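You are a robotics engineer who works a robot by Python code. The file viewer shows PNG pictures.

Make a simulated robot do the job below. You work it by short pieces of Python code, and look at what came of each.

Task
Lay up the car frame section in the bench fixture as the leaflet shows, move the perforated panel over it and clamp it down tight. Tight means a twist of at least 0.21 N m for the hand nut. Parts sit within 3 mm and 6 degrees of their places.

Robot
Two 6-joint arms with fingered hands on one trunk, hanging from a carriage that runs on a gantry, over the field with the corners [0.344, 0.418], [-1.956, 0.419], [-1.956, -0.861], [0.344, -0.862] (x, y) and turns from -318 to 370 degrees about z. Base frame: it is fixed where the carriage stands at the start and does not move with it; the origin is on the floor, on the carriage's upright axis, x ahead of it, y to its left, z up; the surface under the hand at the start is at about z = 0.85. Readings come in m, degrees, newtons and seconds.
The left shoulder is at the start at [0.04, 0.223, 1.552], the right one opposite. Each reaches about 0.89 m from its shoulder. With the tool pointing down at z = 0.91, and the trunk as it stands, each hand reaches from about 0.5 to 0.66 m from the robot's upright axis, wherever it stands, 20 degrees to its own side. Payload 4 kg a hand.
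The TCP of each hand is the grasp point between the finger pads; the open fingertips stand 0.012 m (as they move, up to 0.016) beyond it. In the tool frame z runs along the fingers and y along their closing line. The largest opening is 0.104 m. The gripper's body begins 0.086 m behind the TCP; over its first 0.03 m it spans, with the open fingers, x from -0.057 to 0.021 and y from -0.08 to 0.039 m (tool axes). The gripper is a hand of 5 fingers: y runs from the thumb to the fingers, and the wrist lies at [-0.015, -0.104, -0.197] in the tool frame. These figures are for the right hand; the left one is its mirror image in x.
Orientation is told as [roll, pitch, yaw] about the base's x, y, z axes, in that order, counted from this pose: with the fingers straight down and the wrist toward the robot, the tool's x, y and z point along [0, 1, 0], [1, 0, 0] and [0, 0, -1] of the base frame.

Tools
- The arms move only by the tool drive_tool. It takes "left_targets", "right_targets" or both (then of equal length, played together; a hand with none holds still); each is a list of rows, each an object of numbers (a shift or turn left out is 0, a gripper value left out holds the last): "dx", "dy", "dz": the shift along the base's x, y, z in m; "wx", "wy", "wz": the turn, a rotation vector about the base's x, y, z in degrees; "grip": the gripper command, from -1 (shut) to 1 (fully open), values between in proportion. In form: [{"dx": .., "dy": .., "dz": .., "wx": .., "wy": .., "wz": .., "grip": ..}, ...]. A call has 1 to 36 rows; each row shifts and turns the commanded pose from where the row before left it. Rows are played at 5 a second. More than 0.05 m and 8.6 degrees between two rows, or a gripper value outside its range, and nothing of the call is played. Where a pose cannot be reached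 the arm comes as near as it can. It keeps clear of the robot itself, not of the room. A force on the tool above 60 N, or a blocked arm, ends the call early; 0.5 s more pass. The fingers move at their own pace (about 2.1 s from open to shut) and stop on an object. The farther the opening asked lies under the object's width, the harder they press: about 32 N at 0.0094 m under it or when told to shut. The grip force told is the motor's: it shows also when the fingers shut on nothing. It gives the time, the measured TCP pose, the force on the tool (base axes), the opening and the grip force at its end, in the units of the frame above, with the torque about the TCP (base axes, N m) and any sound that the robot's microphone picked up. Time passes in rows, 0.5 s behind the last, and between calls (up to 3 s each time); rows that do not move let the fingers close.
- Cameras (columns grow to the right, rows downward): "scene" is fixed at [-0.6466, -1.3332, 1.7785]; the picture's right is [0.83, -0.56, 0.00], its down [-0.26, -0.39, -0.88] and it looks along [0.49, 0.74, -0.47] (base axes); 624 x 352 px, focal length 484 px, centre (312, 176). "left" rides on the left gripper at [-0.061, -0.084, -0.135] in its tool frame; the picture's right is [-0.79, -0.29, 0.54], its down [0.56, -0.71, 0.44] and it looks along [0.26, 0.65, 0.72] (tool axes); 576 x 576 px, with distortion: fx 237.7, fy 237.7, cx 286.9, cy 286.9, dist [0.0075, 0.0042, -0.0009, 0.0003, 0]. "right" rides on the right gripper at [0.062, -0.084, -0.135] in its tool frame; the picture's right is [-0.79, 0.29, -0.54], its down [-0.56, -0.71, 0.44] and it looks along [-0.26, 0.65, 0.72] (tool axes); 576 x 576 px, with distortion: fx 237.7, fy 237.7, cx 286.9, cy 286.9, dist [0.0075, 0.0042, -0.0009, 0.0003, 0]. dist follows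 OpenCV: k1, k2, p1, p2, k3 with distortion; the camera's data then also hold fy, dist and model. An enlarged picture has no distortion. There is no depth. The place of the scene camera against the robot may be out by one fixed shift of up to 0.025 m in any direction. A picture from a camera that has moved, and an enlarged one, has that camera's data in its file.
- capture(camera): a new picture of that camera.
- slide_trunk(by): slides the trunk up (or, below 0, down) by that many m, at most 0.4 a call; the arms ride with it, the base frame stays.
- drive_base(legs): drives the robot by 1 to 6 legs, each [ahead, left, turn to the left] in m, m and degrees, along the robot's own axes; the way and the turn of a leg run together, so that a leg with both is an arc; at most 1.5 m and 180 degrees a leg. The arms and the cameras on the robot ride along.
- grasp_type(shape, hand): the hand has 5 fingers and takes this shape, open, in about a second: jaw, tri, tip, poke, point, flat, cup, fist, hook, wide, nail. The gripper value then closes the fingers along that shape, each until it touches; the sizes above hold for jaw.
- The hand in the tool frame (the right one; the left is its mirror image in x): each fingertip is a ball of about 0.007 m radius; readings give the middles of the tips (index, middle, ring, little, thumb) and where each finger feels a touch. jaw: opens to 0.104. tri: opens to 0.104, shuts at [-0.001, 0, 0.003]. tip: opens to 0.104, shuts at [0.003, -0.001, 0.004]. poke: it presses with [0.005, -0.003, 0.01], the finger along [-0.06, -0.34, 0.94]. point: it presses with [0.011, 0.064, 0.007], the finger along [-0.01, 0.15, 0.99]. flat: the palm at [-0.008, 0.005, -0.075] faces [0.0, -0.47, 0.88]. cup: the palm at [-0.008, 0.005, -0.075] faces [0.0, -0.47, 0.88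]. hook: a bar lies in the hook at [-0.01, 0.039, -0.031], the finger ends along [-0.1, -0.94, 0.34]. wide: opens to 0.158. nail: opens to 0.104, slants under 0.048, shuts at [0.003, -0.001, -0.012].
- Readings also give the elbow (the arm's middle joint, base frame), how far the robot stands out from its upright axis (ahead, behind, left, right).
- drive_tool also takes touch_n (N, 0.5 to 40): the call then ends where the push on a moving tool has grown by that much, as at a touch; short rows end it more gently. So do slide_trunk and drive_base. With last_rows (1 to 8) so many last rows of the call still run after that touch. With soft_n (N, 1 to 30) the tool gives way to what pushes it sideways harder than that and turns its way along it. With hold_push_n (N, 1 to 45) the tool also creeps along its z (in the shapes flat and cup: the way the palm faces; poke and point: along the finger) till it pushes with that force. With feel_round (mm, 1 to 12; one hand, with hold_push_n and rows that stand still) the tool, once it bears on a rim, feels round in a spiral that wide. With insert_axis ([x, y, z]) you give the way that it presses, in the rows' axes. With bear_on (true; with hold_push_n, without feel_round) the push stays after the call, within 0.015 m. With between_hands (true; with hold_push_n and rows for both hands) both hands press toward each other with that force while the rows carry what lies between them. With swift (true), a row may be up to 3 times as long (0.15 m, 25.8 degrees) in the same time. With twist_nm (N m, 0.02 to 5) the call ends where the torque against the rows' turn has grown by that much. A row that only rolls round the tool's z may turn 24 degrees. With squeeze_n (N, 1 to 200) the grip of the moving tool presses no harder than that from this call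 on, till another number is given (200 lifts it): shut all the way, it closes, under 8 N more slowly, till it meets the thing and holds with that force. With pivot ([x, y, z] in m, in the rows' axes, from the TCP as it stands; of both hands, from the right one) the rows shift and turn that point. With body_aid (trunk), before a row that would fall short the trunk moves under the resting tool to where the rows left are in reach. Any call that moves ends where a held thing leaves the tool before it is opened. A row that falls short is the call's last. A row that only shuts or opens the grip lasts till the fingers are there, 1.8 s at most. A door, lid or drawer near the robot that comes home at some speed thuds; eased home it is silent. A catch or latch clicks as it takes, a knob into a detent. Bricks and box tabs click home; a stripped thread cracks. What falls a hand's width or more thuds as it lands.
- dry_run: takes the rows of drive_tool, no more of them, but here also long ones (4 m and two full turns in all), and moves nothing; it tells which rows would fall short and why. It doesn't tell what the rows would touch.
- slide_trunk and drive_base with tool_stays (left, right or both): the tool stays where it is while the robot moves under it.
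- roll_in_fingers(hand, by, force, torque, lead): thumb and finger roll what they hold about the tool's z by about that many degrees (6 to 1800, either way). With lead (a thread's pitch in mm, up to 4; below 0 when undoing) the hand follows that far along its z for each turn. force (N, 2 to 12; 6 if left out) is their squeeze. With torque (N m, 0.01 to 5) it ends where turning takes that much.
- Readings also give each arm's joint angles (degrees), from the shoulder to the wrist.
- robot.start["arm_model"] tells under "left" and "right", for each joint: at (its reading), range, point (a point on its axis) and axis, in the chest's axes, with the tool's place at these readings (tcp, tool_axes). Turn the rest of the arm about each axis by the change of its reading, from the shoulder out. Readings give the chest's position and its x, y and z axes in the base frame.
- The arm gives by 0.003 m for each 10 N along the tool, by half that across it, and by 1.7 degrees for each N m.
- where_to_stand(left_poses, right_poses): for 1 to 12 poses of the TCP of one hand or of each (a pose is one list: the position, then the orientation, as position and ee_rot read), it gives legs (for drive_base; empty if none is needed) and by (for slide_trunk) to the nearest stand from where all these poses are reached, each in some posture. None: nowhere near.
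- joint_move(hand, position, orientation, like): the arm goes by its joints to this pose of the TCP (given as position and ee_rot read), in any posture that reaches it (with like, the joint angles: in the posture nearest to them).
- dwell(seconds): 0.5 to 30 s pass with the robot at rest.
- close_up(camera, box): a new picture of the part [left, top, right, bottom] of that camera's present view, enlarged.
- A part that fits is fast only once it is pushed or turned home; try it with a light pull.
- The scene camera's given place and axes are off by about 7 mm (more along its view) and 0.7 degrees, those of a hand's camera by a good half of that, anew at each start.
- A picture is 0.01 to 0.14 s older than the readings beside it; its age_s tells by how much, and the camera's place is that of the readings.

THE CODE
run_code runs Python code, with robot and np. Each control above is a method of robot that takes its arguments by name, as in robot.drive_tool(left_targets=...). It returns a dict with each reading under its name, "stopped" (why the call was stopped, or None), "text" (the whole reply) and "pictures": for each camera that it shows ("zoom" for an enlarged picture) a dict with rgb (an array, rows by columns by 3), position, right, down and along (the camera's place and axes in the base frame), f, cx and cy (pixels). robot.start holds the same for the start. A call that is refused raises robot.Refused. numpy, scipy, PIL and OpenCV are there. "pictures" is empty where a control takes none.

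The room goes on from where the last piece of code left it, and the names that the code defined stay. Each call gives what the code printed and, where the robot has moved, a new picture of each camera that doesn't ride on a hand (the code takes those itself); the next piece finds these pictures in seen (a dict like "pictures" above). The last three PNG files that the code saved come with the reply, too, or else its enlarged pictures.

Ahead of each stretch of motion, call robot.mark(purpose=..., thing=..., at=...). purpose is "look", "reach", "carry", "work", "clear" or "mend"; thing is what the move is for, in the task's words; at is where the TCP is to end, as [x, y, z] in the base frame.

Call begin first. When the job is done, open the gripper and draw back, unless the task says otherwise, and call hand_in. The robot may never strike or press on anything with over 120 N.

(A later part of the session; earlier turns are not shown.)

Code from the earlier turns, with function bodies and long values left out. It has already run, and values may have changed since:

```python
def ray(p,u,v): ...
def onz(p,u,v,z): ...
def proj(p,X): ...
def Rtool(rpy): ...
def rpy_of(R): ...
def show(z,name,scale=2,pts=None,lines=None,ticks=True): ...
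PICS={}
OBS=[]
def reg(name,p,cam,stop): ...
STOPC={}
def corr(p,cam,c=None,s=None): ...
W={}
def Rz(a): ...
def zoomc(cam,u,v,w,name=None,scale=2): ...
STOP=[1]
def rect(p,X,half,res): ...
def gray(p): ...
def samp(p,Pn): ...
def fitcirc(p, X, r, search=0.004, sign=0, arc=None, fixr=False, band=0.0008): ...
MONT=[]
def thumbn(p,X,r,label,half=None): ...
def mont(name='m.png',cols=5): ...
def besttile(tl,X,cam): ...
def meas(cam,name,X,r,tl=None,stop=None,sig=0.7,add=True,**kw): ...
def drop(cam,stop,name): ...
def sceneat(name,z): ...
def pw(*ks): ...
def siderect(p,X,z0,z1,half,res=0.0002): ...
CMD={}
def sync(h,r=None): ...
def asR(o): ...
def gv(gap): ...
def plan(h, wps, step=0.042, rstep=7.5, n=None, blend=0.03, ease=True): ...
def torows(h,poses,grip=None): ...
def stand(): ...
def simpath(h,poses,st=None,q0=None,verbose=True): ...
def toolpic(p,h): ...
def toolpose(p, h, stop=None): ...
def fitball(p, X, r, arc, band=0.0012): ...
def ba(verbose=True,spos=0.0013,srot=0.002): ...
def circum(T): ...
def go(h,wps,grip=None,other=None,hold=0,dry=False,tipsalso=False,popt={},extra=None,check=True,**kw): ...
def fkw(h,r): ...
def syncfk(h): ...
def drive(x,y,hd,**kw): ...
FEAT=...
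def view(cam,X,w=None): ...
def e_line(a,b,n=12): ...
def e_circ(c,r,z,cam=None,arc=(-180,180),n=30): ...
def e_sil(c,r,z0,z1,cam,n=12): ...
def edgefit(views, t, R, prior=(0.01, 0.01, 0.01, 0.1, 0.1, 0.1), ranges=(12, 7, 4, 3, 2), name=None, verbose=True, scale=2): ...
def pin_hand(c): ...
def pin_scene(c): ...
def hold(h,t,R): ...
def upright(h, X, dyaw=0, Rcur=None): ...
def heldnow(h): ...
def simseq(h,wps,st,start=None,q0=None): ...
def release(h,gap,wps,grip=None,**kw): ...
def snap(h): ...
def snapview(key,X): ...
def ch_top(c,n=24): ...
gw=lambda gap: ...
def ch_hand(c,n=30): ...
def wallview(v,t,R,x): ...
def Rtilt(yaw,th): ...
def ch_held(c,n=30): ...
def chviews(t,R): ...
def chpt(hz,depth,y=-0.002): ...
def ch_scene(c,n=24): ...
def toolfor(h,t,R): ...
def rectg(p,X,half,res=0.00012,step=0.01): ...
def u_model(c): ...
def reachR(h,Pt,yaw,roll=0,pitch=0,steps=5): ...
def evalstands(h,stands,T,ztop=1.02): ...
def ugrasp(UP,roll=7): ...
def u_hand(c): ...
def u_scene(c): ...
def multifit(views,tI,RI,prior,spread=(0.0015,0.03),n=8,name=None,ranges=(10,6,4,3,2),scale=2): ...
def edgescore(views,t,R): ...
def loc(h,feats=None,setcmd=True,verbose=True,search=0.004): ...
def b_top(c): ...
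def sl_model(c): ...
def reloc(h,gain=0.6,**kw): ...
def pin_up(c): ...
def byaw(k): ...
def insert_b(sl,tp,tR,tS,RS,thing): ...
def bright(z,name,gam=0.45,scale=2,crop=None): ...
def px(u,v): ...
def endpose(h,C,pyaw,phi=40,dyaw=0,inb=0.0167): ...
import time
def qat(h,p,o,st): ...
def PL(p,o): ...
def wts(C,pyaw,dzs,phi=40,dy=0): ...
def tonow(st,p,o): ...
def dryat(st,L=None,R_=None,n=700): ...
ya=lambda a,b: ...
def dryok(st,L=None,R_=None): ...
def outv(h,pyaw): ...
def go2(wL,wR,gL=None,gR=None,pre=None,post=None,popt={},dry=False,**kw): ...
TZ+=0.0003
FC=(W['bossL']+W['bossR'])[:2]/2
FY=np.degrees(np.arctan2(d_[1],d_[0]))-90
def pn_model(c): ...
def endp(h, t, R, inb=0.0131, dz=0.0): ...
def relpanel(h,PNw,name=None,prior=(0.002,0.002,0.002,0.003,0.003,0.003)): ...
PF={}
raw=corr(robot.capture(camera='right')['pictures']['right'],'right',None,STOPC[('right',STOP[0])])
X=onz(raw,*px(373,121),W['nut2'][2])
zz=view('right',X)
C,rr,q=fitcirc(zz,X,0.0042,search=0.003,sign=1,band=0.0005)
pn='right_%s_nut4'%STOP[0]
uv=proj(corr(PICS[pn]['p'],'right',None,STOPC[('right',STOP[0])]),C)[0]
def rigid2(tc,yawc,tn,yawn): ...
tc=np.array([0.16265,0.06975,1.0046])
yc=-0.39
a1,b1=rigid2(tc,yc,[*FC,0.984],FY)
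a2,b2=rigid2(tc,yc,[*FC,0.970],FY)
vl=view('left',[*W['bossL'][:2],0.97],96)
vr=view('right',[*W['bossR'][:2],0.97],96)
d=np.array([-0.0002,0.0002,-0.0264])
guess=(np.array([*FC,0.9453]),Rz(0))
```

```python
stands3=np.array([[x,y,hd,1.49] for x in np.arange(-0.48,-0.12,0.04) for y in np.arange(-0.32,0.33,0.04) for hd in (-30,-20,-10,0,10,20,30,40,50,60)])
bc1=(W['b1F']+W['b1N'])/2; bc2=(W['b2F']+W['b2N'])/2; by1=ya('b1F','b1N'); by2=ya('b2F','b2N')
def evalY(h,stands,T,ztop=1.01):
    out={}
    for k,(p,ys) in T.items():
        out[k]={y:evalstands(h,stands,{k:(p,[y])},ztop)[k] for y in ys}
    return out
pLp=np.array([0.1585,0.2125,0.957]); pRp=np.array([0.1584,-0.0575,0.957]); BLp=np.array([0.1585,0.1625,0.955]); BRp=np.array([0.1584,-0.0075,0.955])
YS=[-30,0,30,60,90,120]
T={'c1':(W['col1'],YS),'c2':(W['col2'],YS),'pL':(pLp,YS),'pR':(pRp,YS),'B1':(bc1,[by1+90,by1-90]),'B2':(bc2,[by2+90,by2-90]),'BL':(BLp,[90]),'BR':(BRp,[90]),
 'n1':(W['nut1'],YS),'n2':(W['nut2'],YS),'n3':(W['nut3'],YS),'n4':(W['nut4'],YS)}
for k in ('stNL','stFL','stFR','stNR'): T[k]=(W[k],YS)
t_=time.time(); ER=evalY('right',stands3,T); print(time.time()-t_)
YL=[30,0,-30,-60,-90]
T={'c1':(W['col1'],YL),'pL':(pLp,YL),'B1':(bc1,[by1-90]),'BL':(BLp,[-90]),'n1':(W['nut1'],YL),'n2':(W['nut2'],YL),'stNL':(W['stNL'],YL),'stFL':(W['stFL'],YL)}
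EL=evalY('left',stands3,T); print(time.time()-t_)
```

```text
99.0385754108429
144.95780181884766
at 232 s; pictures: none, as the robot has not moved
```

```python
EE={**{'r'+k:np.max(list(v.values()),0) for k,v in ER.items()},**{'l'+k:np.max(list(v.values()),0) for k,v in EL.items()}}
def bb(keys,n=2):
    m=np.min([EE[k] for k in keys],0); print(keys)
    for i in np.argsort(-m)[:n]:
        print('  ',round(m[i],1),stands3[i][:3].round(2),' '.join('%s:%d@%d'%(k,EE[k][i],max((ER if k[0]=='r' else EL)[k[1:]].items(),key=lambda kv:kv[1][i])[0]) for k in EE if EE[k][i]>3))
bb(['rc1','rpL']); bb(['rc2','rpR']); bb(['rc1','rpL','rc2','rpR']); bb(['lc1','lpL','rc2','rpR']); bb(['lc1','rc2']); bb(['lpL','rpR','rB1','rB2']); bb(['rB1','rBL','rB2','rBR']); bb(['rB1','rBL']);bb(['rB2','rBR'])
bb(['rn1','rn2','rn3','rn4','rstNL','rstFL','rstFR','rstNR']); bb(['rn3','rn4','rstFR','rstFL']); bb(['rn1','rn2','rstNL','rstNR'])
```

```text
['rc1', 'rpL']
   29.0 [-0.32 -0.04 60.  ] rc1:29@0 rpL:28@120 rpR:18@-30 rBL:28@90 rstNL:25@120 rstFL:38@90 rstFR:25@0 rstNR:11@30
   27.0 [-0.32 -0.   60.  ] rc1:26@-30 rpL:34@120 rpR:17@-30 rBL:24@90 rstNL:20@120 rstFL:39@120 rstFR:22@0 rstNR:11@30
['rc2', 'rpR']
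   26.3 [-0.4  -0.32 60.  ] rc2:26@-30 rpR:31@90 rBR:25@90 rn1:26@120 rn2:34@30 rn3:34@0 rn4:24@0 rstNL:6@90 rstFR:31@90 rstNR:23@120
   25.6 [-0.32 -0.12 40.  ] rc2:28@-30 rpR:25@90 rB1:13@-55 rBR:17@90 rn1:17@120 rn2:34@30 rn3:31@-30 rn4:36@0 rstFL:8@120 rstFR:23@90 rstNR:12@120
['rc1', 'rpL', 'rc2', 'rpR']
   1.0 [-0.28  0.12 30.  ] rc1:24@0 rpL:5@120 rpR:23@120 rBL:11@90 rBR:21@90 rn2:19@-30 rn4:30@-30 rstNL:4@120 rstFL:18@90 rstFR:34@90 rstNR:16@120
   0.3 [-0.28  0.08 30.  ] rc1:22@0 rc2:15@-30 rpR:29@120 rBL:4@90 rBR:21@90 rn1:12@-30 rn2:29@-30 rn3:10@-30 rn4:36@-30 rstFL:12@90 rstFR:34@90 rstNR:16@120
['lc1', 'lpL', 'rc2', 'rpR']
   -38.5 [ -0.16   0.16 -20.  ] rB1:11@-55 rB2:20@-93 rn1:22@30 rn2:13@30 rn3:14@0 lpL:6@-90
   -39.1 [ -0.16   0.2  -30.  ] rB1:5@-55 rn1:16@30 lpL:7@-90 lstFL:6@-90
['lc1', 'rc2']
   7.5 [ -0.16  -0.12 -10.  ] rc2:7@30 rB2:11@86 lc1:8@-60 lpL:15@30 lBL:17@-90 lstNL:8@0 lstFL:31@-90
   7.1 [-0.16 -0.24  0.  ] rc2:7@60 rB2:13@86 lc1:7@-30 lpL:25@-90 lBL:27@-90 lstNL:15@30 lstFL:34@-60
['lpL', 'rpR', 'rB1', 'rB2']
   5.6 [-0.32  0.08  0.  ] rpR:6@90 rB1:15@-55 rB2:22@-93 rn1:26@60 rn2:13@0 rn3:13@0 lpL:5@-90
   5.1 [-0.32 -0.   10.  ] rpR:6@90 rB1:14@-55 rB2:12@-93 rn1:25@60 rn2:20@30 rn3:24@30 lpL:5@-90
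['rB1', 'rBL', 'rB2', 'rBR']
   15.2 [-0.48 -0.04 40.  ] rpL:9@90 rpR:41@60 rB1:27@-55 rB2:15@-93 rBL:18@90 rBR:37@90 rn1:30@-30 rn2:12@0 rstNL:15@120 rstFL:17@60 rstFR:35@60 rstNR:36@90
   13.2 [-0.48 -0.08 40.  ] rpL:5@60 rpR:38@90 rB1:22@-55 rB2:16@-93 rBL:13@90 rBR:32@90 rn1:31@0 rn2:14@0 rn3:7@0 rstNL:11@120 rstFL:9@30 rstFR:30@60 rstNR:30@90
['rB1', 'rBL']
   23.0 [-0.4   0.24 20.  ] rpL:17@90 rpR:37@0 rB1:23@-55 rBL:22@90 rBR:30@90 rn1:10@-30 rstNL:22@90 rstFL:24@90 rstFR:40@30 rstNR:32@90
   22.8 [-0.48  0.12 30.  ] rpL:17@90 rpR:43@30 rB1:25@-55 rBL:22@90 rBR:31@90 rn1:27@-30 rstNL:20@90 rstFL:22@60 rstFR:36@30 rstNR:40@90
['rB2', 'rBR']
   22.3 [-0.36  0.08 20.  ] rpR:30@60 rB1:31@-55 rB2:22@-93 rBR:23@90 rn1:24@0 rn2:30@0 rn3:28@-30 rstFL:5@90 rstFR:23@90 rstNR:23@90
   20.2 [-0.36  0.12 20.  ] rpR:33@60 rB1:32@-55 rB2:20@-93 rBL:5@90 rBR:25@90 rn1:27@-30 rn2:30@-30 rn3:23@-30 rstFL:10@120 rstFR:29@60 rstNR:28@90
['rn1', 'rn2', 'rn3', 'rn4', 'rstNL', 'rstFL', 'rstFR', 'rstNR']
   15.5 [-0.4  -0.24 60.  ] rpL:13@90 rpR:38@120 rB1:6@-55 rBL:18@90 rBR:35@90 rn1:21@0 rn2:31@0 rn3:24@-30 rn4:27@0 rstNL:15@120 rstFL:18@60 rstFR:40@90 rstNR:32@120
   13.3 [-0.4  -0.12 50.  ] rc2:12@-30 rpL:12@90 rpR:35@120 rB1:13@-55 rBL:16@90 rBR:38@90 rn1:22@-30 rn2:33@-30 rn3:22@-30 rn4:20@0 rstNL:13@120 rstFL:22@90 rstFR:42@90 rstNR:30@120
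['rn3', 'rn4', 'rstFR', 'rstFL']
   21.1 [-0.36 -0.24 60.  ] rpL:11@90 rpR:39@120 rB1:4@-55 rBL:14@90 rBR:31@90 rn1:17@0 rn2:29@0 rn3:21@-30 rn4:33@-30 rstNL:11@120 rstFL:21@90 rstFR:38@90 rstNR:28@120
   20.0 [-0.4  -0.12 50.  ] rc2:12@-30 rpL:12@90 rpR:35@120 rB1:13@-55 rBL:16@90 rBR:38@90 rn1:22@-30 rn2:33@-30 rn3:22@-30 rn4:20@0 rstNL:13@120 rstFL:22@90 rstFR:42@90 rstNR:30@120
['rn1', 'rn2', 'rstNL', 'rstNR']
   21.9 [-0.44 -0.2  60.  ] rpL:15@90 rpR:36@90 rB1:9@-55 rBL:24@90 rBR:43@90 rn1:22@0 rn2:32@-30 rn3:17@-30 rn4:10@0 rstNL:21@120 rstFL:24@60 rstFR:42@60 rstNR:37@120
   21.7 [-0.44 -0.16 60.  ] rpL:23@90 rpR:32@30 rBL:27@90 rBR:38@90 rn1:21@-30 rn2:24@-30 rn4:8@0 rstNL:25@120 rstFL:27@60 rstFR:40@60 rstNR:36@120
at 232 s; pictures: none, as the robot has not moved
```

```python
ps=corr(robot.capture(camera='scene')['pictures']['scene'],'scene')
zs=view('scene',[0.5,-0.17,0.98],160); show(zs,'a.png',2)
zs2=view('scene',[0.37,-0.13,0.86],110); show(zs2,'b.png',2)
show(view('right',[0.40,-0.05,0.86],120),'c.png',2)
```

```text
at 232 s; pictures: a.png, b.png, c.png
```

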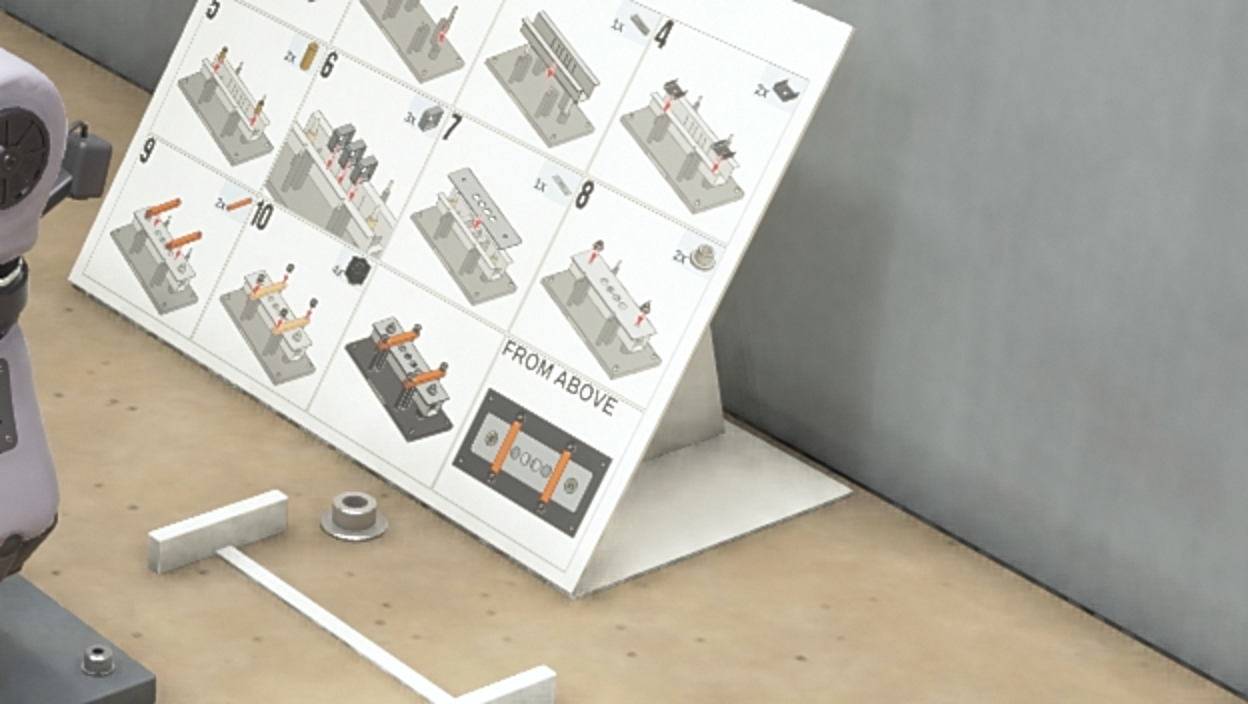

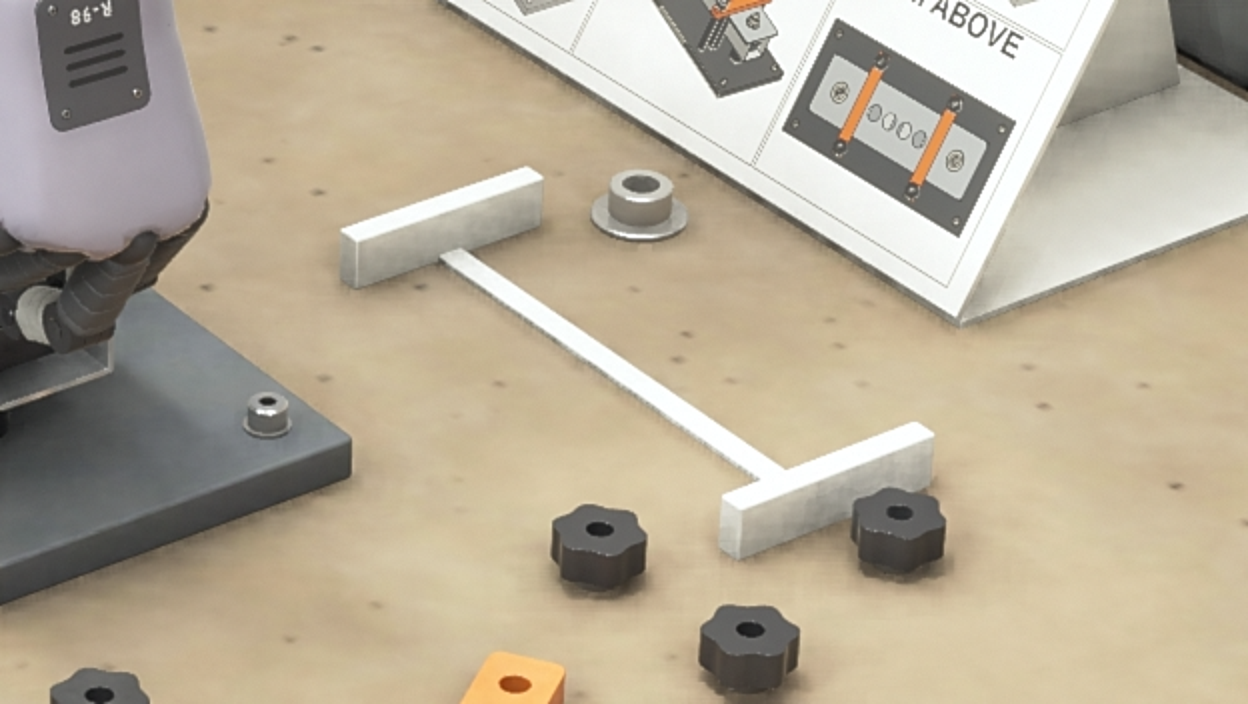

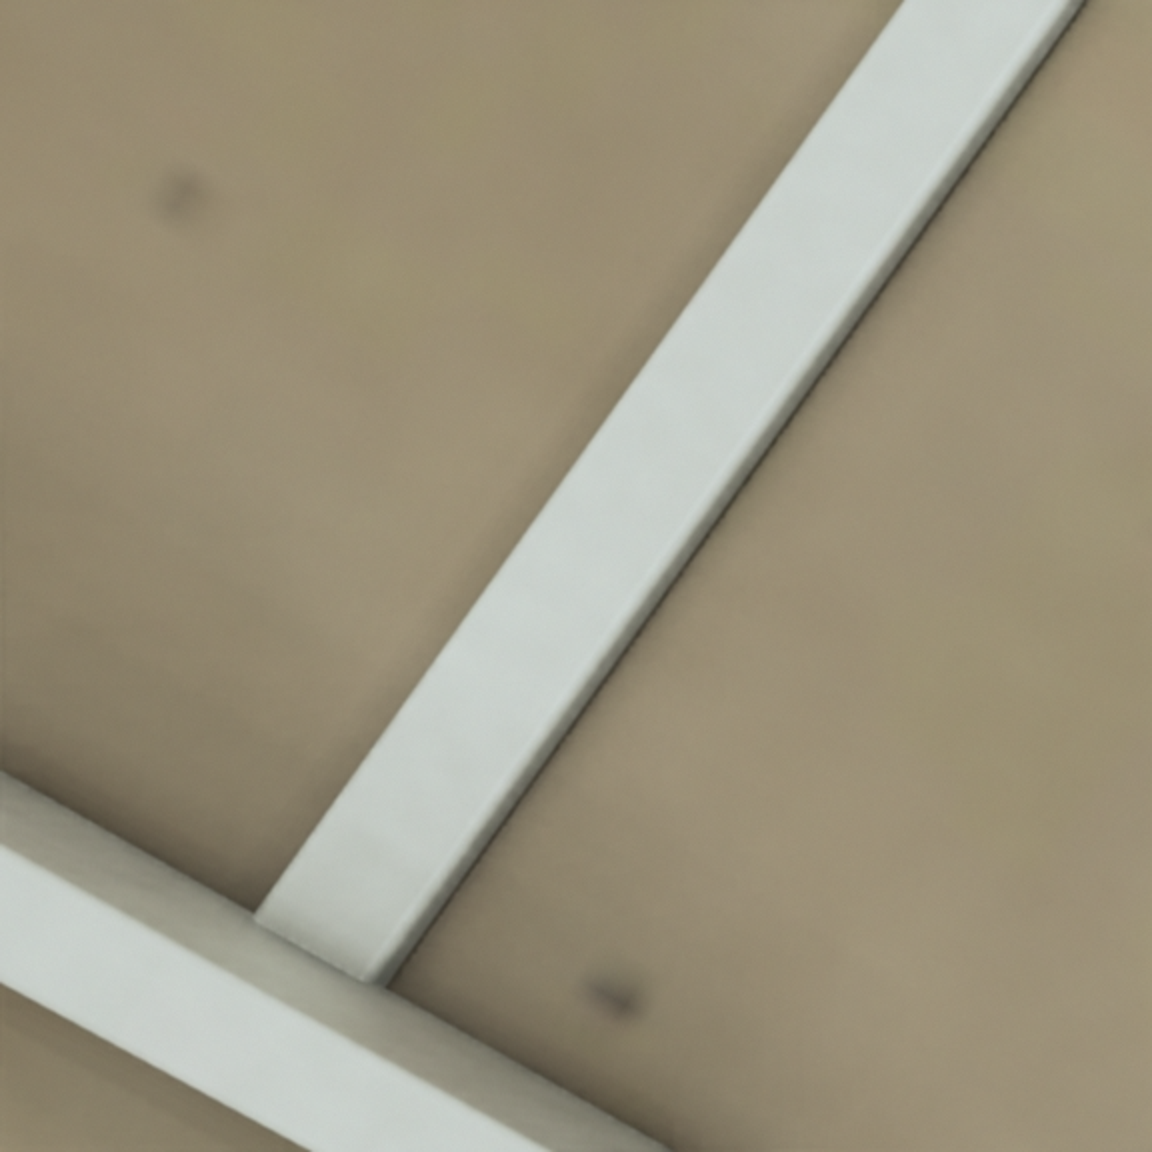

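```python
o,d=ray(zs,*px(851,27)); X=o+d*(-0.1694-o[1])/d[1]; print('leaf top',X,'lean',np.degrees(np.arctan2(X[0]-0.481,X[2]-0.854)))
for uv in [(342,231),(357,241),(528,167),(543,176),(721,495),(739,507),(918,422),(935,433)]: print(onz(zs2,*px(*uv),0.870).round(4))
st4=np.array([[x,y,hd,1.49] for x in np.arange(-0.38,-0.23,0.02) for y in np.arange(-0.16,0.13,0.03) for hd in (30,35,40,45,50,55)])
E4=evalY('right',st4,{'c1':(W['col1'],[-45,-30,-15,0,15]),'c2':(W['col2'],[-45,-30,-15,0]),'pL':(pLp,[75,90,105,120]),'pR':(pRp,[30,60,90])})
M4={k:np.max(list(v.values()),0) for k,v in E4.items()}; m=np.min(list(M4.values()),0)
for i in np.argsort(-m)[:5]: print(round(m[i],1),st4[i].round(2),{k:{y:int(s[i]) for y,s in v.items()} for k,v in E4.items()})
```

```text
leaf top [ 0.6264 -0.1694  1.1164] lean 28.98763581084176
[ 0.3282 -0.0297  0.87  ]
[ 0.3284 -0.0379  0.87  ]
[ 0.4076 -0.029   0.87  ]
[ 0.408  -0.0368  0.87  ]
[ 0.3283 -0.2281  0.87  ]
[ 0.3285 -0.2365  0.87  ]
[ 0.4079 -0.2292  0.87  ]
[ 0.408  -0.2372  0.87  ]
8.8 [-0.3   0.08 35.    1.49] {'c1': {-45: -20, -30: 7, -15: 15, 0: 20, 15: 16}, 'c2': {-45: 10, -30: 4, -15: -1, 0: -11}, 'pL': {75: 0, 90: 5, 105: 7, 120: 8}, 'pR': {30: 16, 60: 12, 90: 11}}
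7.5 [-0.32  0.02 40.    1.49] {'c1': {-45: -18, -30: -11, -15: 5, 0: 12, 15: 11}, 'c2': {-45: 7, -30: -9, -15: -10, 0: -12}, 'pL': {75: 1, 90: 5, 105: 8, 120: 9}, 'pR': {30: 17, 60: 18, 90: 19}}
6.6 [-0.32 -0.01 40.    1.49] {'c1': {-45: -20, -30: -15, -15: -2, 0: 6, 15: 9}, 'c2': {-45: 12, -30: 1, -15: -10, 0: -10}, 'pL': {75: -15, 90: 2, 105: 5, 120: 6}, 'pR': {30: 18, 60: 18, 90: 22}}
5.0 [-0.3   0.05 35.    1.49] {'c1': {-45: -15, -30: 2, -15: 12, 0: 18, 15: 16}, 'c2': {-45: 15, -30: 7, -15: 0, 0: -3}, 'pL': {75: -20, 90: 0, 105: 3, 120: 4}, 'pR': {30: 16, 60: 17, 90: 21}}
4.3 [-0.28  0.11 30.    1.49] {'c1': {-45: -2, -30: 12, -15: 19, 0: 24, 15: 19}, 'c2': {-45: 7, -30: 5, -15: -1, 0: -14}, 'pL': {75: -20, 90: 0, 105: 3, 120: 4}, 'pR': {30: 15, 60: 15, 90: 15}}
at 232 s; pictures: none, as the robot has not moved
```

```python
EE['rc1_60']=ER['c1'][60]; ER['c1_60']={60:ER['c1'][60]}
bb(['rc1_60','rpL'],4); bb(['rc1_60','rpL','rpR'],2); bb(['rc1_60','rpR'],2); bb(['lc1','lpL'],2)
bb(['rc2','rpL'],2); bb(['rc2','rpR','rB1','rBL','rB2','rBR'],2); bb(['rc2','rpR','rB2','rBR'],2); bb(['rc2','rpR','rB1','rBL'],2); bb(['rB1','rBL','rn1','rn2','rn3','rn4','rstNL','rstFL','rstFR','rstNR'],2)
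```

```text
['rc1_60', 'rpL']
   16.1 [-0.28 -0.12 60.  ] rc1:36@0 rpL:16@120 rpR:14@30 rBL:14@90 rBR:15@90 rn1:12@-30 rn2:3@-30 rstNL:9@120 rstFL:29@120 rstFR:27@120 rstNR:12@120 rc1_60:16@60
   13.7 [-0.28 -0.08 60.  ] rc1:35@0 rpL:19@120 rpR:13@0 rBL:19@90 rBR:14@90 rn1:7@-30 rstNL:14@120 rstFL:32@120 rstFR:22@0 rstNR:9@120 rc1_60:13@60
   13.3 [-0.24  0.12 40.  ] rc1:35@0 rpL:13@120 rpR:14@-30 rBL:15@90 rstNL:13@120 rstFL:25@90 rstFR:19@-30 rstNR:5@30 rc1_60:14@60
   13.3 [-0.28 -0.   50.  ] rc1:37@0 rpL:15@120 rpR:14@0 rBL:17@90 rBR:15@90 rstNL:11@120 rstFL:27@90 rstFR:22@0 rstNR:9@120 rc1_60:13@60
['rc1_60', 'rpL', 'rpR']
   14.6 [-0.28 -0.12 60.  ] rc1:36@0 rpL:16@120 rpR:14@30 rBL:14@90 rBR:15@90 rn1:12@-30 rn2:3@-30 rstNL:9@120 rstFL:29@120 rstFR:27@120 rstNR:12@120 rc1_60:16@60
   13.7 [-0.28 -0.08 60.  ] rc1:35@0 rpL:19@120 rpR:13@0 rBL:19@90 rBR:14@90 rn1:7@-30 rstNL:14@120 rstFL:32@120 rstFR:22@0 rstNR:9@120 rc1_60:13@60
['rc1_60', 'rpR']
   22.1 [-0.24 -0.24 60.  ] rc1:29@30 rpL:3@120 rpR:22@120 rB1:8@-55 rBR:13@90 rn1:7@120 rn2:21@0 rn3:20@-30 rn4:23@-30 rstFL:14@120 rstFR:31@120 rstNR:6@120 rc1_60:23@60
   20.5 [-0.24 -0.08 40.  ] rc1:24@30 rpR:20@120 rB1:15@-55 rBR:13@90 rn1:7@30 rn2:23@0 rn3:24@-30 rn4:33@-30 rstFL:4@120 rstFR:23@90 rstNR:6@120 rc1_60:22@60
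['lc1', 'lpL']
   16.2 [ -0.2   -0.12 -20.  ] lc1:16@-60 lpL:16@30 lstNL:11@30 lstFL:22@30
   15.7 [ -0.24  -0.04 -30.  ] lc1:16@-30 lpL:15@30 lstNL:10@0 lstFL:23@30
['rc2', 'rpL']
   12.3 [-0.4  -0.12 50.  ] rc2:12@-30 rpL:12@90 rpR:35@120 rB1:13@-55 rBL:16@90 rBR:38@90 rn1:22@-30 rn2:33@-30 rn3:22@-30 rn4:20@0 rstNL:13@120 rstFL:22@90 rstFR:42@90 rstNR:30@120
   9.6 [-0.36 -0.16 50.  ] rc2:11@-30 rpL:9@120 rpR:31@120 rB1:10@-55 rBL:9@90 rBR:28@90 rn1:17@0 rn2:34@0 rn3:28@-30 rn4:33@-30 rstNL:5@120 rstFL:16@90 rstFR:34@90 rstNR:23@120
['rc2', 'rpR', 'rB1', 'rBL', 'rB2', 'rBR']
   2.8 [-0.4  -0.24 50.  ] rc2:20@-30 rpR:27@90 rB1:15@124 rBL:7@90 rBR:21@90 rn1:30@120 rn2:33@30 rn3:36@0 rn4:21@0 rstNL:4@120 rstFR:27@90 rstNR:18@120
   2.6 [-0.4  -0.16 40.  ] rc2:5@0 rpR:25@90 rB1:22@124 rB2:3@-93 rBR:18@90 rn1:34@120 rn2:31@30 rn3:34@0 rn4:10@0 rstFL:3@60 rstFR:23@90 rstNR:14@120
['rc2', 'rpR', 'rB2', 'rBR']
   14.7 [-0.28  0.04 20.  ] rc2:19@-30 rpR:24@90 rB1:26@-55 rB2:14@-93 rBR:15@90 rn1:25@120 rn2:34@30 rn3:35@0 rn4:29@0 rstFR:18@90 rstNR:10@90
   11.5 [-0.2   0.12 10.  ] rc1:15@30 rc2:23@-30 rpR:20@90 rB1:23@-55 rB2:11@-93 rBR:14@90 rn1:20@120 rn2:35@30 rn3:33@0 rn4:32@0 rstFR:14@90 rstNR:11@90
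['rc2', 'rpR', 'rB1', 'rBL']
   12.3 [-0.4  -0.12 50.  ] rc2:12@-30 rpL:12@90 rpR:35@120 rB1:13@-55 rBL:16@90 rBR:38@90 rn1:22@-30 rn2:33@-30 rn3:22@-30 rn4:20@0 rstNL:13@120 rstFL:22@90 rstFR:42@90 rstNR:30@120
   12.1 [-0.4  -0.16 50.  ] rc2:17@-30 rpL:9@90 rpR:37@90 rB1:12@-55 rBL:13@90 rBR:31@90 rn1:20@0 rn2:37@0 rn3:32@-30 rn4:23@0 rstNL:9@120 rstFL:16@90 rstFR:36@90 rstNR:25@90
['rB1', 'rBL', 'rn1', 'rn2', 'rn3', 'rn4', 'rstNL', 'rstFL', 'rstFR', 'rstNR']
   13.3 [-0.4  -0.12 50.  ] rc2:12@-30 rpL:12@90 rpR:35@120 rB1:13@-55 rBL:16@90 rBR:38@90 rn1:22@-30 rn2:33@-30 rn3:22@-30 rn4:20@0 rstNL:13@120 rstFL:22@90 rstFR:42@90 rstNR:30@120
   10.4 [-0.4 -0.2 60. ] rpL:17@90 rpR:35@120 rB1:10@-55 rBL:21@90 rBR:38@90 rn1:18@0 rn2:29@-30 rn3:10@-30 rn4:24@-30 rstNL:18@120 rstFL:23@90 rstFR:40@90 rstNR:34@120
at 232 s; pictures: none, as the robot has not moved
```

```python
S1=[-0.245,0.115,40,1.49]; S2=[-0.28,0.04,20,1.49]; S3=[-0.40,-0.12,50,1.49]
cL,RL=CMD['left']; cR,RR_=CMD['right']; nw=stand()
park=(Rz(nw[2])@[0.38,0.29,0]+[nw[0],nw[1],1.02],Rtool([0,10,nw[2]+20]))
Rc1=Rtool([0,0,58]); hc1=W['col1']*[1,1,0]+[0,0,0.893]-Rc1@[-0.002,0,0]
preR=tonow(S1,hc1+[-0.025,-0.01,0.05],Rc1); print(preR[0],rpy_of(preR[1]))
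wL1=[(cL+[0,0.022,-0.001],RL)]; wR1=[(cR+[0,-0.022,-0.001],RR_)]
wL2=[(cL+[0,0.03,0.03],RL),(cL+[-0.03,0.07,0.065],None),park]
wR2=[(cR+[0,-0.03,0.02],RR_),(cR+[-0.01,-0.09,0.04],None),preR]
print(simseq('left',wL1+wL2,nw)[:2]); s_,q,_=simseq('right',wR1+wR2,nw); print(s_,q)
s_,q,ps=simseq('right',[(hc1,Rc1),(hc1-[0,0,0.029],Rc1)],S1,(hc1+[-0.025,-0.01,0.05],Rc1),q); print(s_,q)
for yw in (90,105,120):
    w2=[(ps[0]+[-0.005,0,0.05],Rc1),([0.33,0.05,1.0],None),([0.17,0.20,1.01],Rtool([0,0,yw])),([*pLp[:2],0.99],None),(pLp,None)]
    s_,q2,_=simseq('right',w2,S1,ps,q); print(yw,s_,q2.round(0))
go2(wL1+wL2,wR1+wR2,dry=True,popt=dict(blend=0.008))
```

```text
[-0.0052 -0.4851  0.9426] [ 0.   0.  17.8]
('m  6 sv106 e  0 y0.41 dq  7', array([ -9.3369,  -1.0883, 119.5492,  -9.8694, -84.6056,  18.2645]))
m  5 sv 70 e  0 y-0.03 dq 15 [-11.983   50.8642  81.852   75.0823 -40.7877 -37.5476]
m 50 sv 51 e  0 y-0.04 dq 11 [  8.1549  38.5552  52.0947  76.3005 -45.156  -62.1101]
90 m 10 sv 62 e  0 y0.20 dq 14 [-11.  -1. 114.  27. -78. -50.]
105 m 13 sv 62 e  0 y0.20 dq 14 [ -8.   2. 111.  35. -86. -61.]
120 m 14 sv 62 e  0 y0.21 dq 13 [ -3.   3. 107.  40. -95. -73.]
sim left: margin 5.4 sv 106 err 0.0 ymax 0.413 dq 5 q [ -9.  -1. 120. -10. -85.  18.]
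sim right: margin 4.6 sv 70 err 0.0 ymax -0.027 dq 15 q [-12.  51.  82.  75. -41. -38.]
18 every row is in reach
left fingertips at the last pose, as now bent (base frame): [[0.002, 0.36, 1.015], [-0.006, 0.375, 1.016], [-0.016, 0.39, 1.086], [-0.022, 0.404, 1.091], [-0.019, 0.36, 1.02]]
right fingertips at the last pose, as now bent (base frame): [[0.005, -0.474, 0.94], [0.008, -0.491, 0.941], [0.0, -0.512, 1.009], [0.002, -0.528, 1.014], [-0.011, -0.488, 0.942]]
at 232 s; pictures: scene
```

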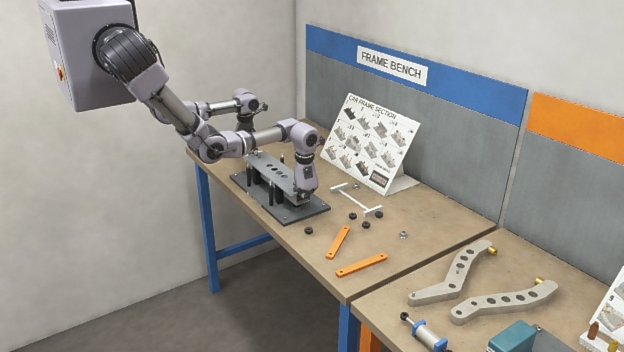

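```python
park=(Rz(nw[2])@[0.37,0.31,0]+[nw[0],nw[1],1.02],Rtool([0,10,nw[2]+15]))
preL_=[dict(grip=gv(0.021),dz=-0.0005),dict(dy=0.009,dz=-0.0005),dict(dy=0.014)]; preR_=[dict(grip=gv(0.021),dz=-0.0005),dict(dy=-0.009,dz=-0.0005),dict(dy=-0.014)]
CMD['left'][0]=cL+[0,0.023,-0.001]; CMD['right'][0]=cR+[0,-0.023,-0.001]
wL2=[(cL+[0,0.034,0.03],RL),(cL+[-0.03,0.07,0.065],None),park]
wR2=[(cR+[0,-0.036,0.02],RR_),(cR+[-0.01,-0.09,0.04],None),preR]
n=max(len(plan('left',wL2,blend=0.01)),len(plan('right',wR2,blend=0.01)))
robot.mark(purpose='clear',thing='perforated panel',at=preR[0].tolist())
r=go2(wL2,wR2,gR=[None]*3+[gv(0.034)]*(n-3),pre=(preL_,preR_),popt=dict(blend=0.01))
zs=view('scene',[0.159,0.05,0.93]); show(zs,'b.png',2)
tpn,Rpn=edgefit([(zs,pn_model)],np.array([*FC,0.9455]),Rz(0),prior=(0.001,0.001,0.001,0.005,0.01,0.005),ranges=(5,3,2))
print(r['left_force'],r['right_force'])
```

```text
t 237.4 stopped: None | base [-0.3935, 0.0724, -0.2] chest z 1.4896
  left [-0.0225, 0.3835, 1.021] [0.2, 9.9, 14.7] F [-0.3, 1.0, -0.5] T [0.04, -0.01, 0.01] gap 0.0217 grip 0.1
  right [-0.0038, -0.4851, 0.9435] [-0.1, 0.0, 17.6] F [0.0, -0.2, 0.7] T [-0.03, -0.02, -0.03] gap 0.0321 grip 0.1
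  extra {"left joints allow a turn about the tool's z of": [110.0, -90.0], "right joints allow a turn about the tool's z of": [200.0, -60.0]}
fit t [0.1593 0.0777 0.9462] rpy [0.   0.1  0.12] inl ['277/304'] sd [0.42 0.74 0.45] [0.03 0.06 0.03]
[-0.3, 1.0, -0.5] [0.0, -0.2, 0.7]
at 237 s; pictures: scene, b.png
```

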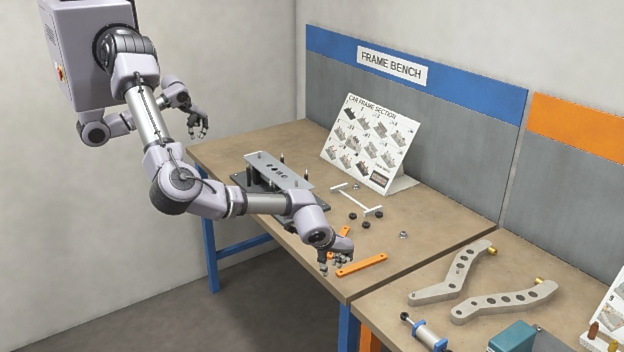

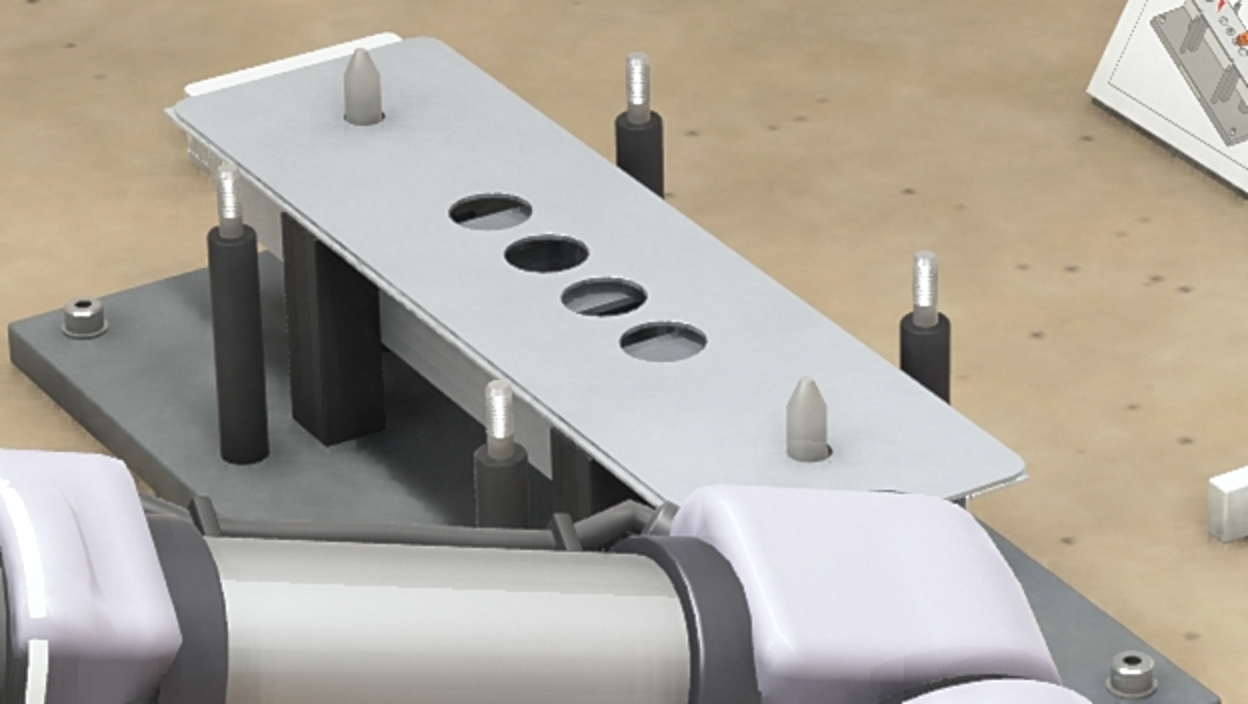

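```python
PTOP=0.9458
robot.mark(purpose='reach',thing='collar',at=hc1.tolist())
r=drive(*S1[:3])
r=go('right',[(hc1,Rc1)],popt=dict(step=0.03))
FEAT.pop('col1',None)
tp,tR=reloc('right')
z=view('right',W['col1']-[0,0,0.005],96); show(z,'a.png',2)
C,rr,q=fitcirc(z,W['col1'],0.0064,sign=1,band=0.0005); print(C,rr,q,W['col1'])
C2,r2,q2=fitcirc(z,C-[0,0,0.0003],0.0100,search=0,band=0.001); print(C2,r2,q2)
C3,r3,q3=fitcirc(z,C*[1,1,0]+[0,0,TZ+0.0025],0.015,search=0,band=0.001); print(C3,r3,q3)
show(robot.capture(camera='right')['pictures']['right'],'b.png',2)
```

```text
t 239.7 stopped: None | base [-0.2435, 0.1133, 38.6] chest z 1.4898
  left [-0.151, 0.5869, 1.0193] [0.1, 10.1, 53.6] F [0.2, 0.1, 0.9] T [0.04, 0.0, -0.03] gap 0.0217 grip 0.0
  right [0.4072, -0.0771, 0.9427] [0.0, 0.1, 56.5] F [0.7, 0.0, -0.7] T [0.01, 0.02, 0.0] gap 0.0322 grip 0.0
sim right: margin 50.7 sv 63 err 0.0 ymax -0.043 dq 8 q [  6.  40.  61.  72. -47. -54.]
t 241.6 stopped: None | base [-0.2432, 0.1134, 38.6] chest z 1.4898
  right [0.4379, -0.0506, 0.8931] [-0.1, 0.0, 58.0] F [-0.5, 0.3, -0.1] T [0.0, 0.01, 0.0] gap 0.0322 grip 0.1
  extra {"right joints allow a turn about the tool's z of": [150.0, -20.0]}
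  fk-cmd mm [-1.2 -0.4  0.2]
loc right [] 
  corr [0. 0. 0.] [0. 0. 0.] tool [ 0.4379 -0.0491  0.8944] [-0.08 -0.05 58.09] -cmd [0.3 1.5 1.4] [-0.08 -0.05  0.09]
[ 0.4408 -0.0494  0.8642] 0.0065241571390466215 0.02072535626814566 [ 0.4393 -0.0516  0.8642]
[ 0.4406 -0.0495  0.8639] 0.010922296687734074 0.02753950929090235
[ 0.4415 -0.0499  0.854 ] 0.014328093697689066 0.031128833191308544
at 242 s; pictures: scene, a.png, b.png
```

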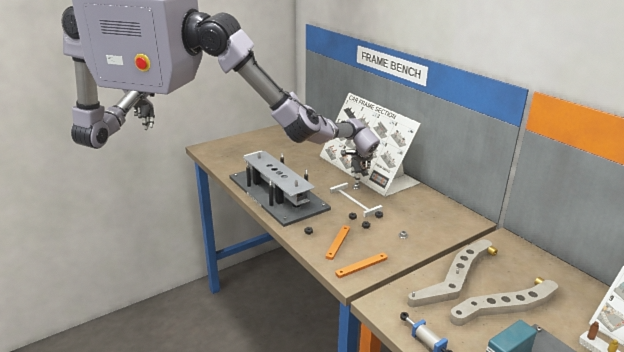

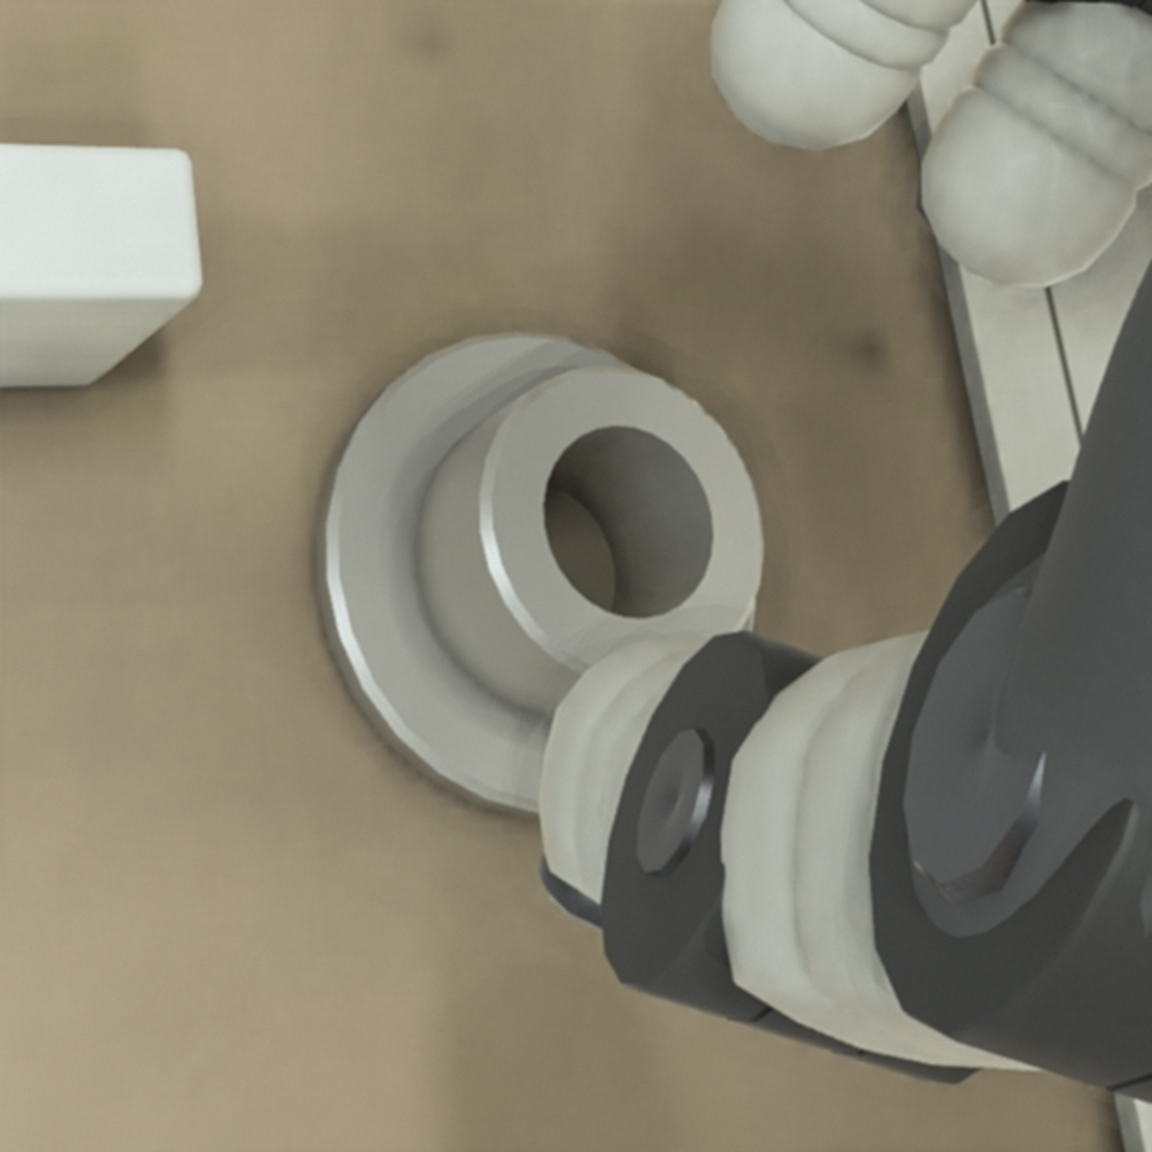

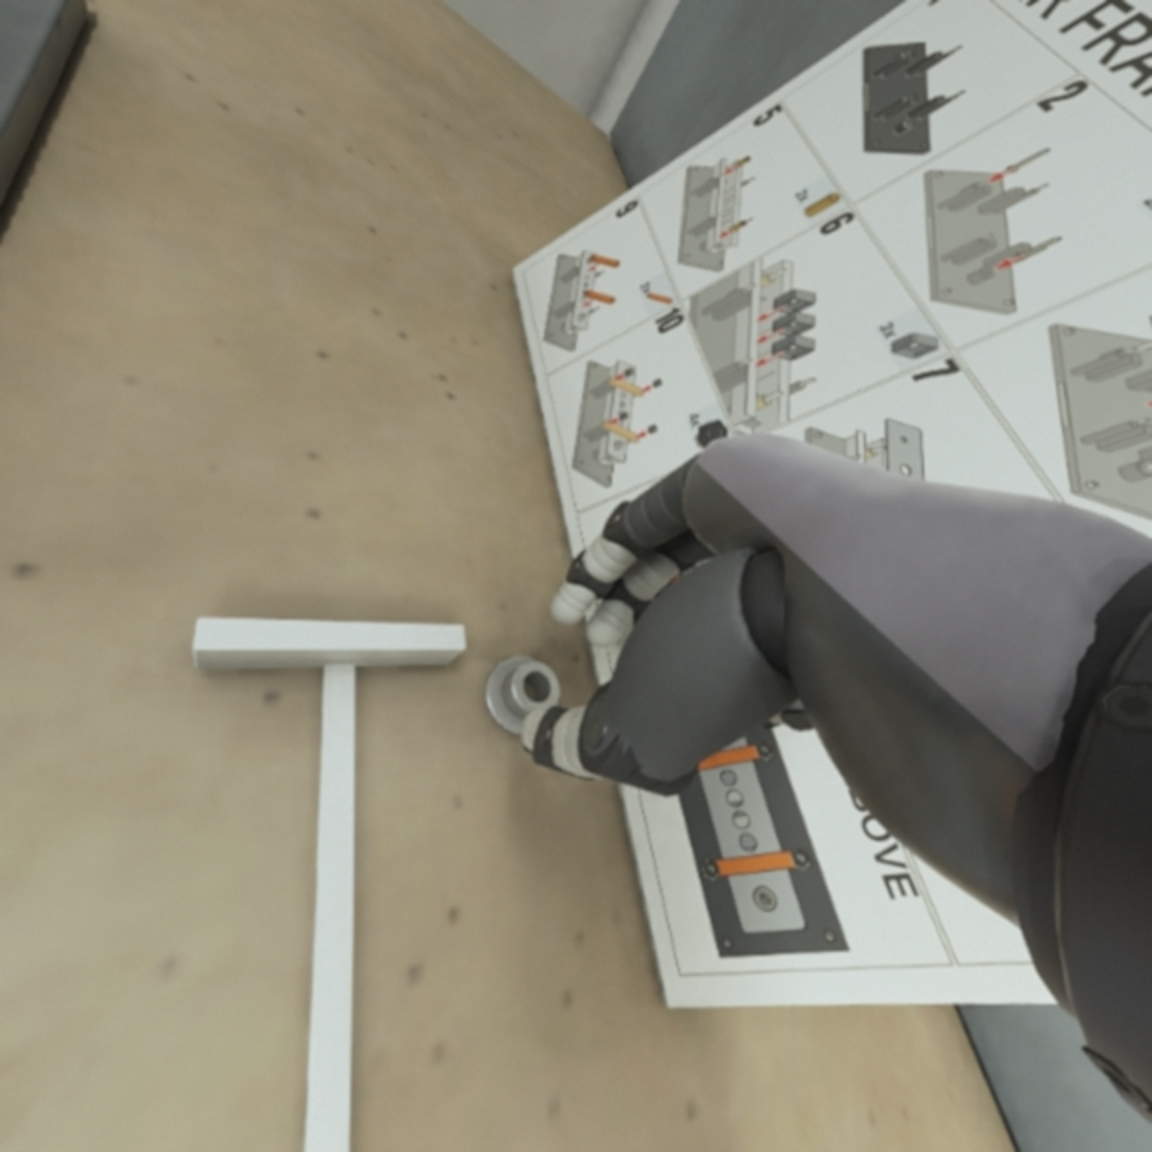

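```python
zs=view('scene',W['col2']-[0,0,0.005],52)
def mkcol(rf,hf,hb=0.012):
    def f(c): return [e_circ((0,0),.00645,hb,None,n=30),e_circ((0,0),0.0108,hb-0.0002,c,(100,260),14),e_circ((0,0),0.011,hf,c,(-70,70),12),e_circ((0,0),rf-0.0001,hf-0.0002,c,(80,280),20),e_circ((0,0),rf-0.0001,0.0002,c,(-70,70),16)]
    return f
res=[]
for rf in (0.0155,0.016,0.0165,0.017):
    for hf in (0.0015,0.002,0.0025,0.003):
        f=mkcol(rf,hf); t,R=edgefit([(z,f)],np.array([0.4403,-0.0499,0.853]),np.eye(3),prior=(0.002,0.002,0.002,1e-4,1e-4,1e-4),ranges=(8,5,3,2),verbose=False); res.append((edgescore([(z,f)],t,R),rf,hf,t))
res.sort(key=lambda a:-a[0]); print(res[:4])
col_model=mkcol(res[0][1],res[0][2]); CF=edgefit([(z,col_model)],res[0][3],np.eye(3),prior=(0.002,0.002,0.002,1e-4,1e-4,1e-4),ranges=(3,2),name='a.png')
```

```text
[(602.3143965746947, 0.017, 0.003, array([ 0.4409, -0.0493,  0.852 ])), (593.0557435001369, 0.017, 0.0015, array([ 0.441 , -0.0493,  0.8518])), (591.9469805563023, 0.017, 0.0025, array([ 0.4409, -0.0494,  0.8522])), (585.5095304675369, 0.0165, 0.0015, array([ 0.4391, -0.0501,  0.855 ]))]
fit t [ 0.4409 -0.0493  0.852 ] rpy [ 0. -0.  0.] inl ['67/92'] sd [0.1  0.05 0.18] [0.01 0.01 0.01]
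at 242 s; pictures: a.png
```

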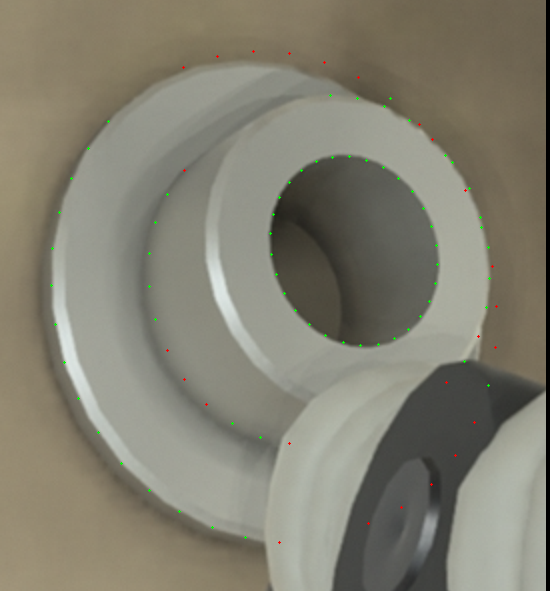

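```python
col_model=mkcol(0.017,0.002)
X=np.array([0.4406,-0.0496,0.8520]); g=X+[0,0,0.0092]-Rc1@[-0.002,0,0.0035]
robot.mark(purpose='reach',thing='collar',at=g.tolist())
r=go('right',[(g,Rc1)],popt=dict(step=0.015),extra=[dict(grip=gv(0.008)),dict()],squeeze_n=9,tipsalso=True)
z=view('right',X+[0,0,0.008],130); show(z,'a.png',2); show(view('scene',X+[0,0,0.02],52),'b.png',2)
```

```text
sim right: margin 47.6 sv 49 err 0.0 ymax -0.042 dq 4 q [ 12.  37.  50.  74. -47. -63.]
t 244.2 stopped: None | base [-0.2432, 0.1134, 38.6] chest z 1.4898
  right [0.4384, -0.0486, 0.8644] [-0.1, -0.1, 58.0] F [0.0, 1.3, 1.0] T [0.02, -0.02, 0.01] gap 0.0177 grip 6.0
   tips [[0.0071, 0.0141, 0.0036], [-0.0091, 0.0151, 0.0029], [-0.0259, -0.0075, -0.0618], [-0.0418, -0.0093, -0.0654], [-0.0005, -0.015, 0.0019]] q [11.0, 37.0, 0.0, 50.4, 74.1, -46.2, -63.0]
  extra {'left_mean force': [0.1, 0.0, -0.05], 'right_mean force': [0.39, -0.25, 0.78], 'right_touch': [[0.003, 0.0129, 0.0084], [-0.0085, 0.0092, 0.0056], None, None, [-0.0019, -0.011, 0.0054]], "right joints allow a turn about the tool's z of": [140.0, -10.0]}
  fk-cmd mm [-1.1 -1.  -0.4]
at 244 s; pictures: scene, a.png, b.png
```

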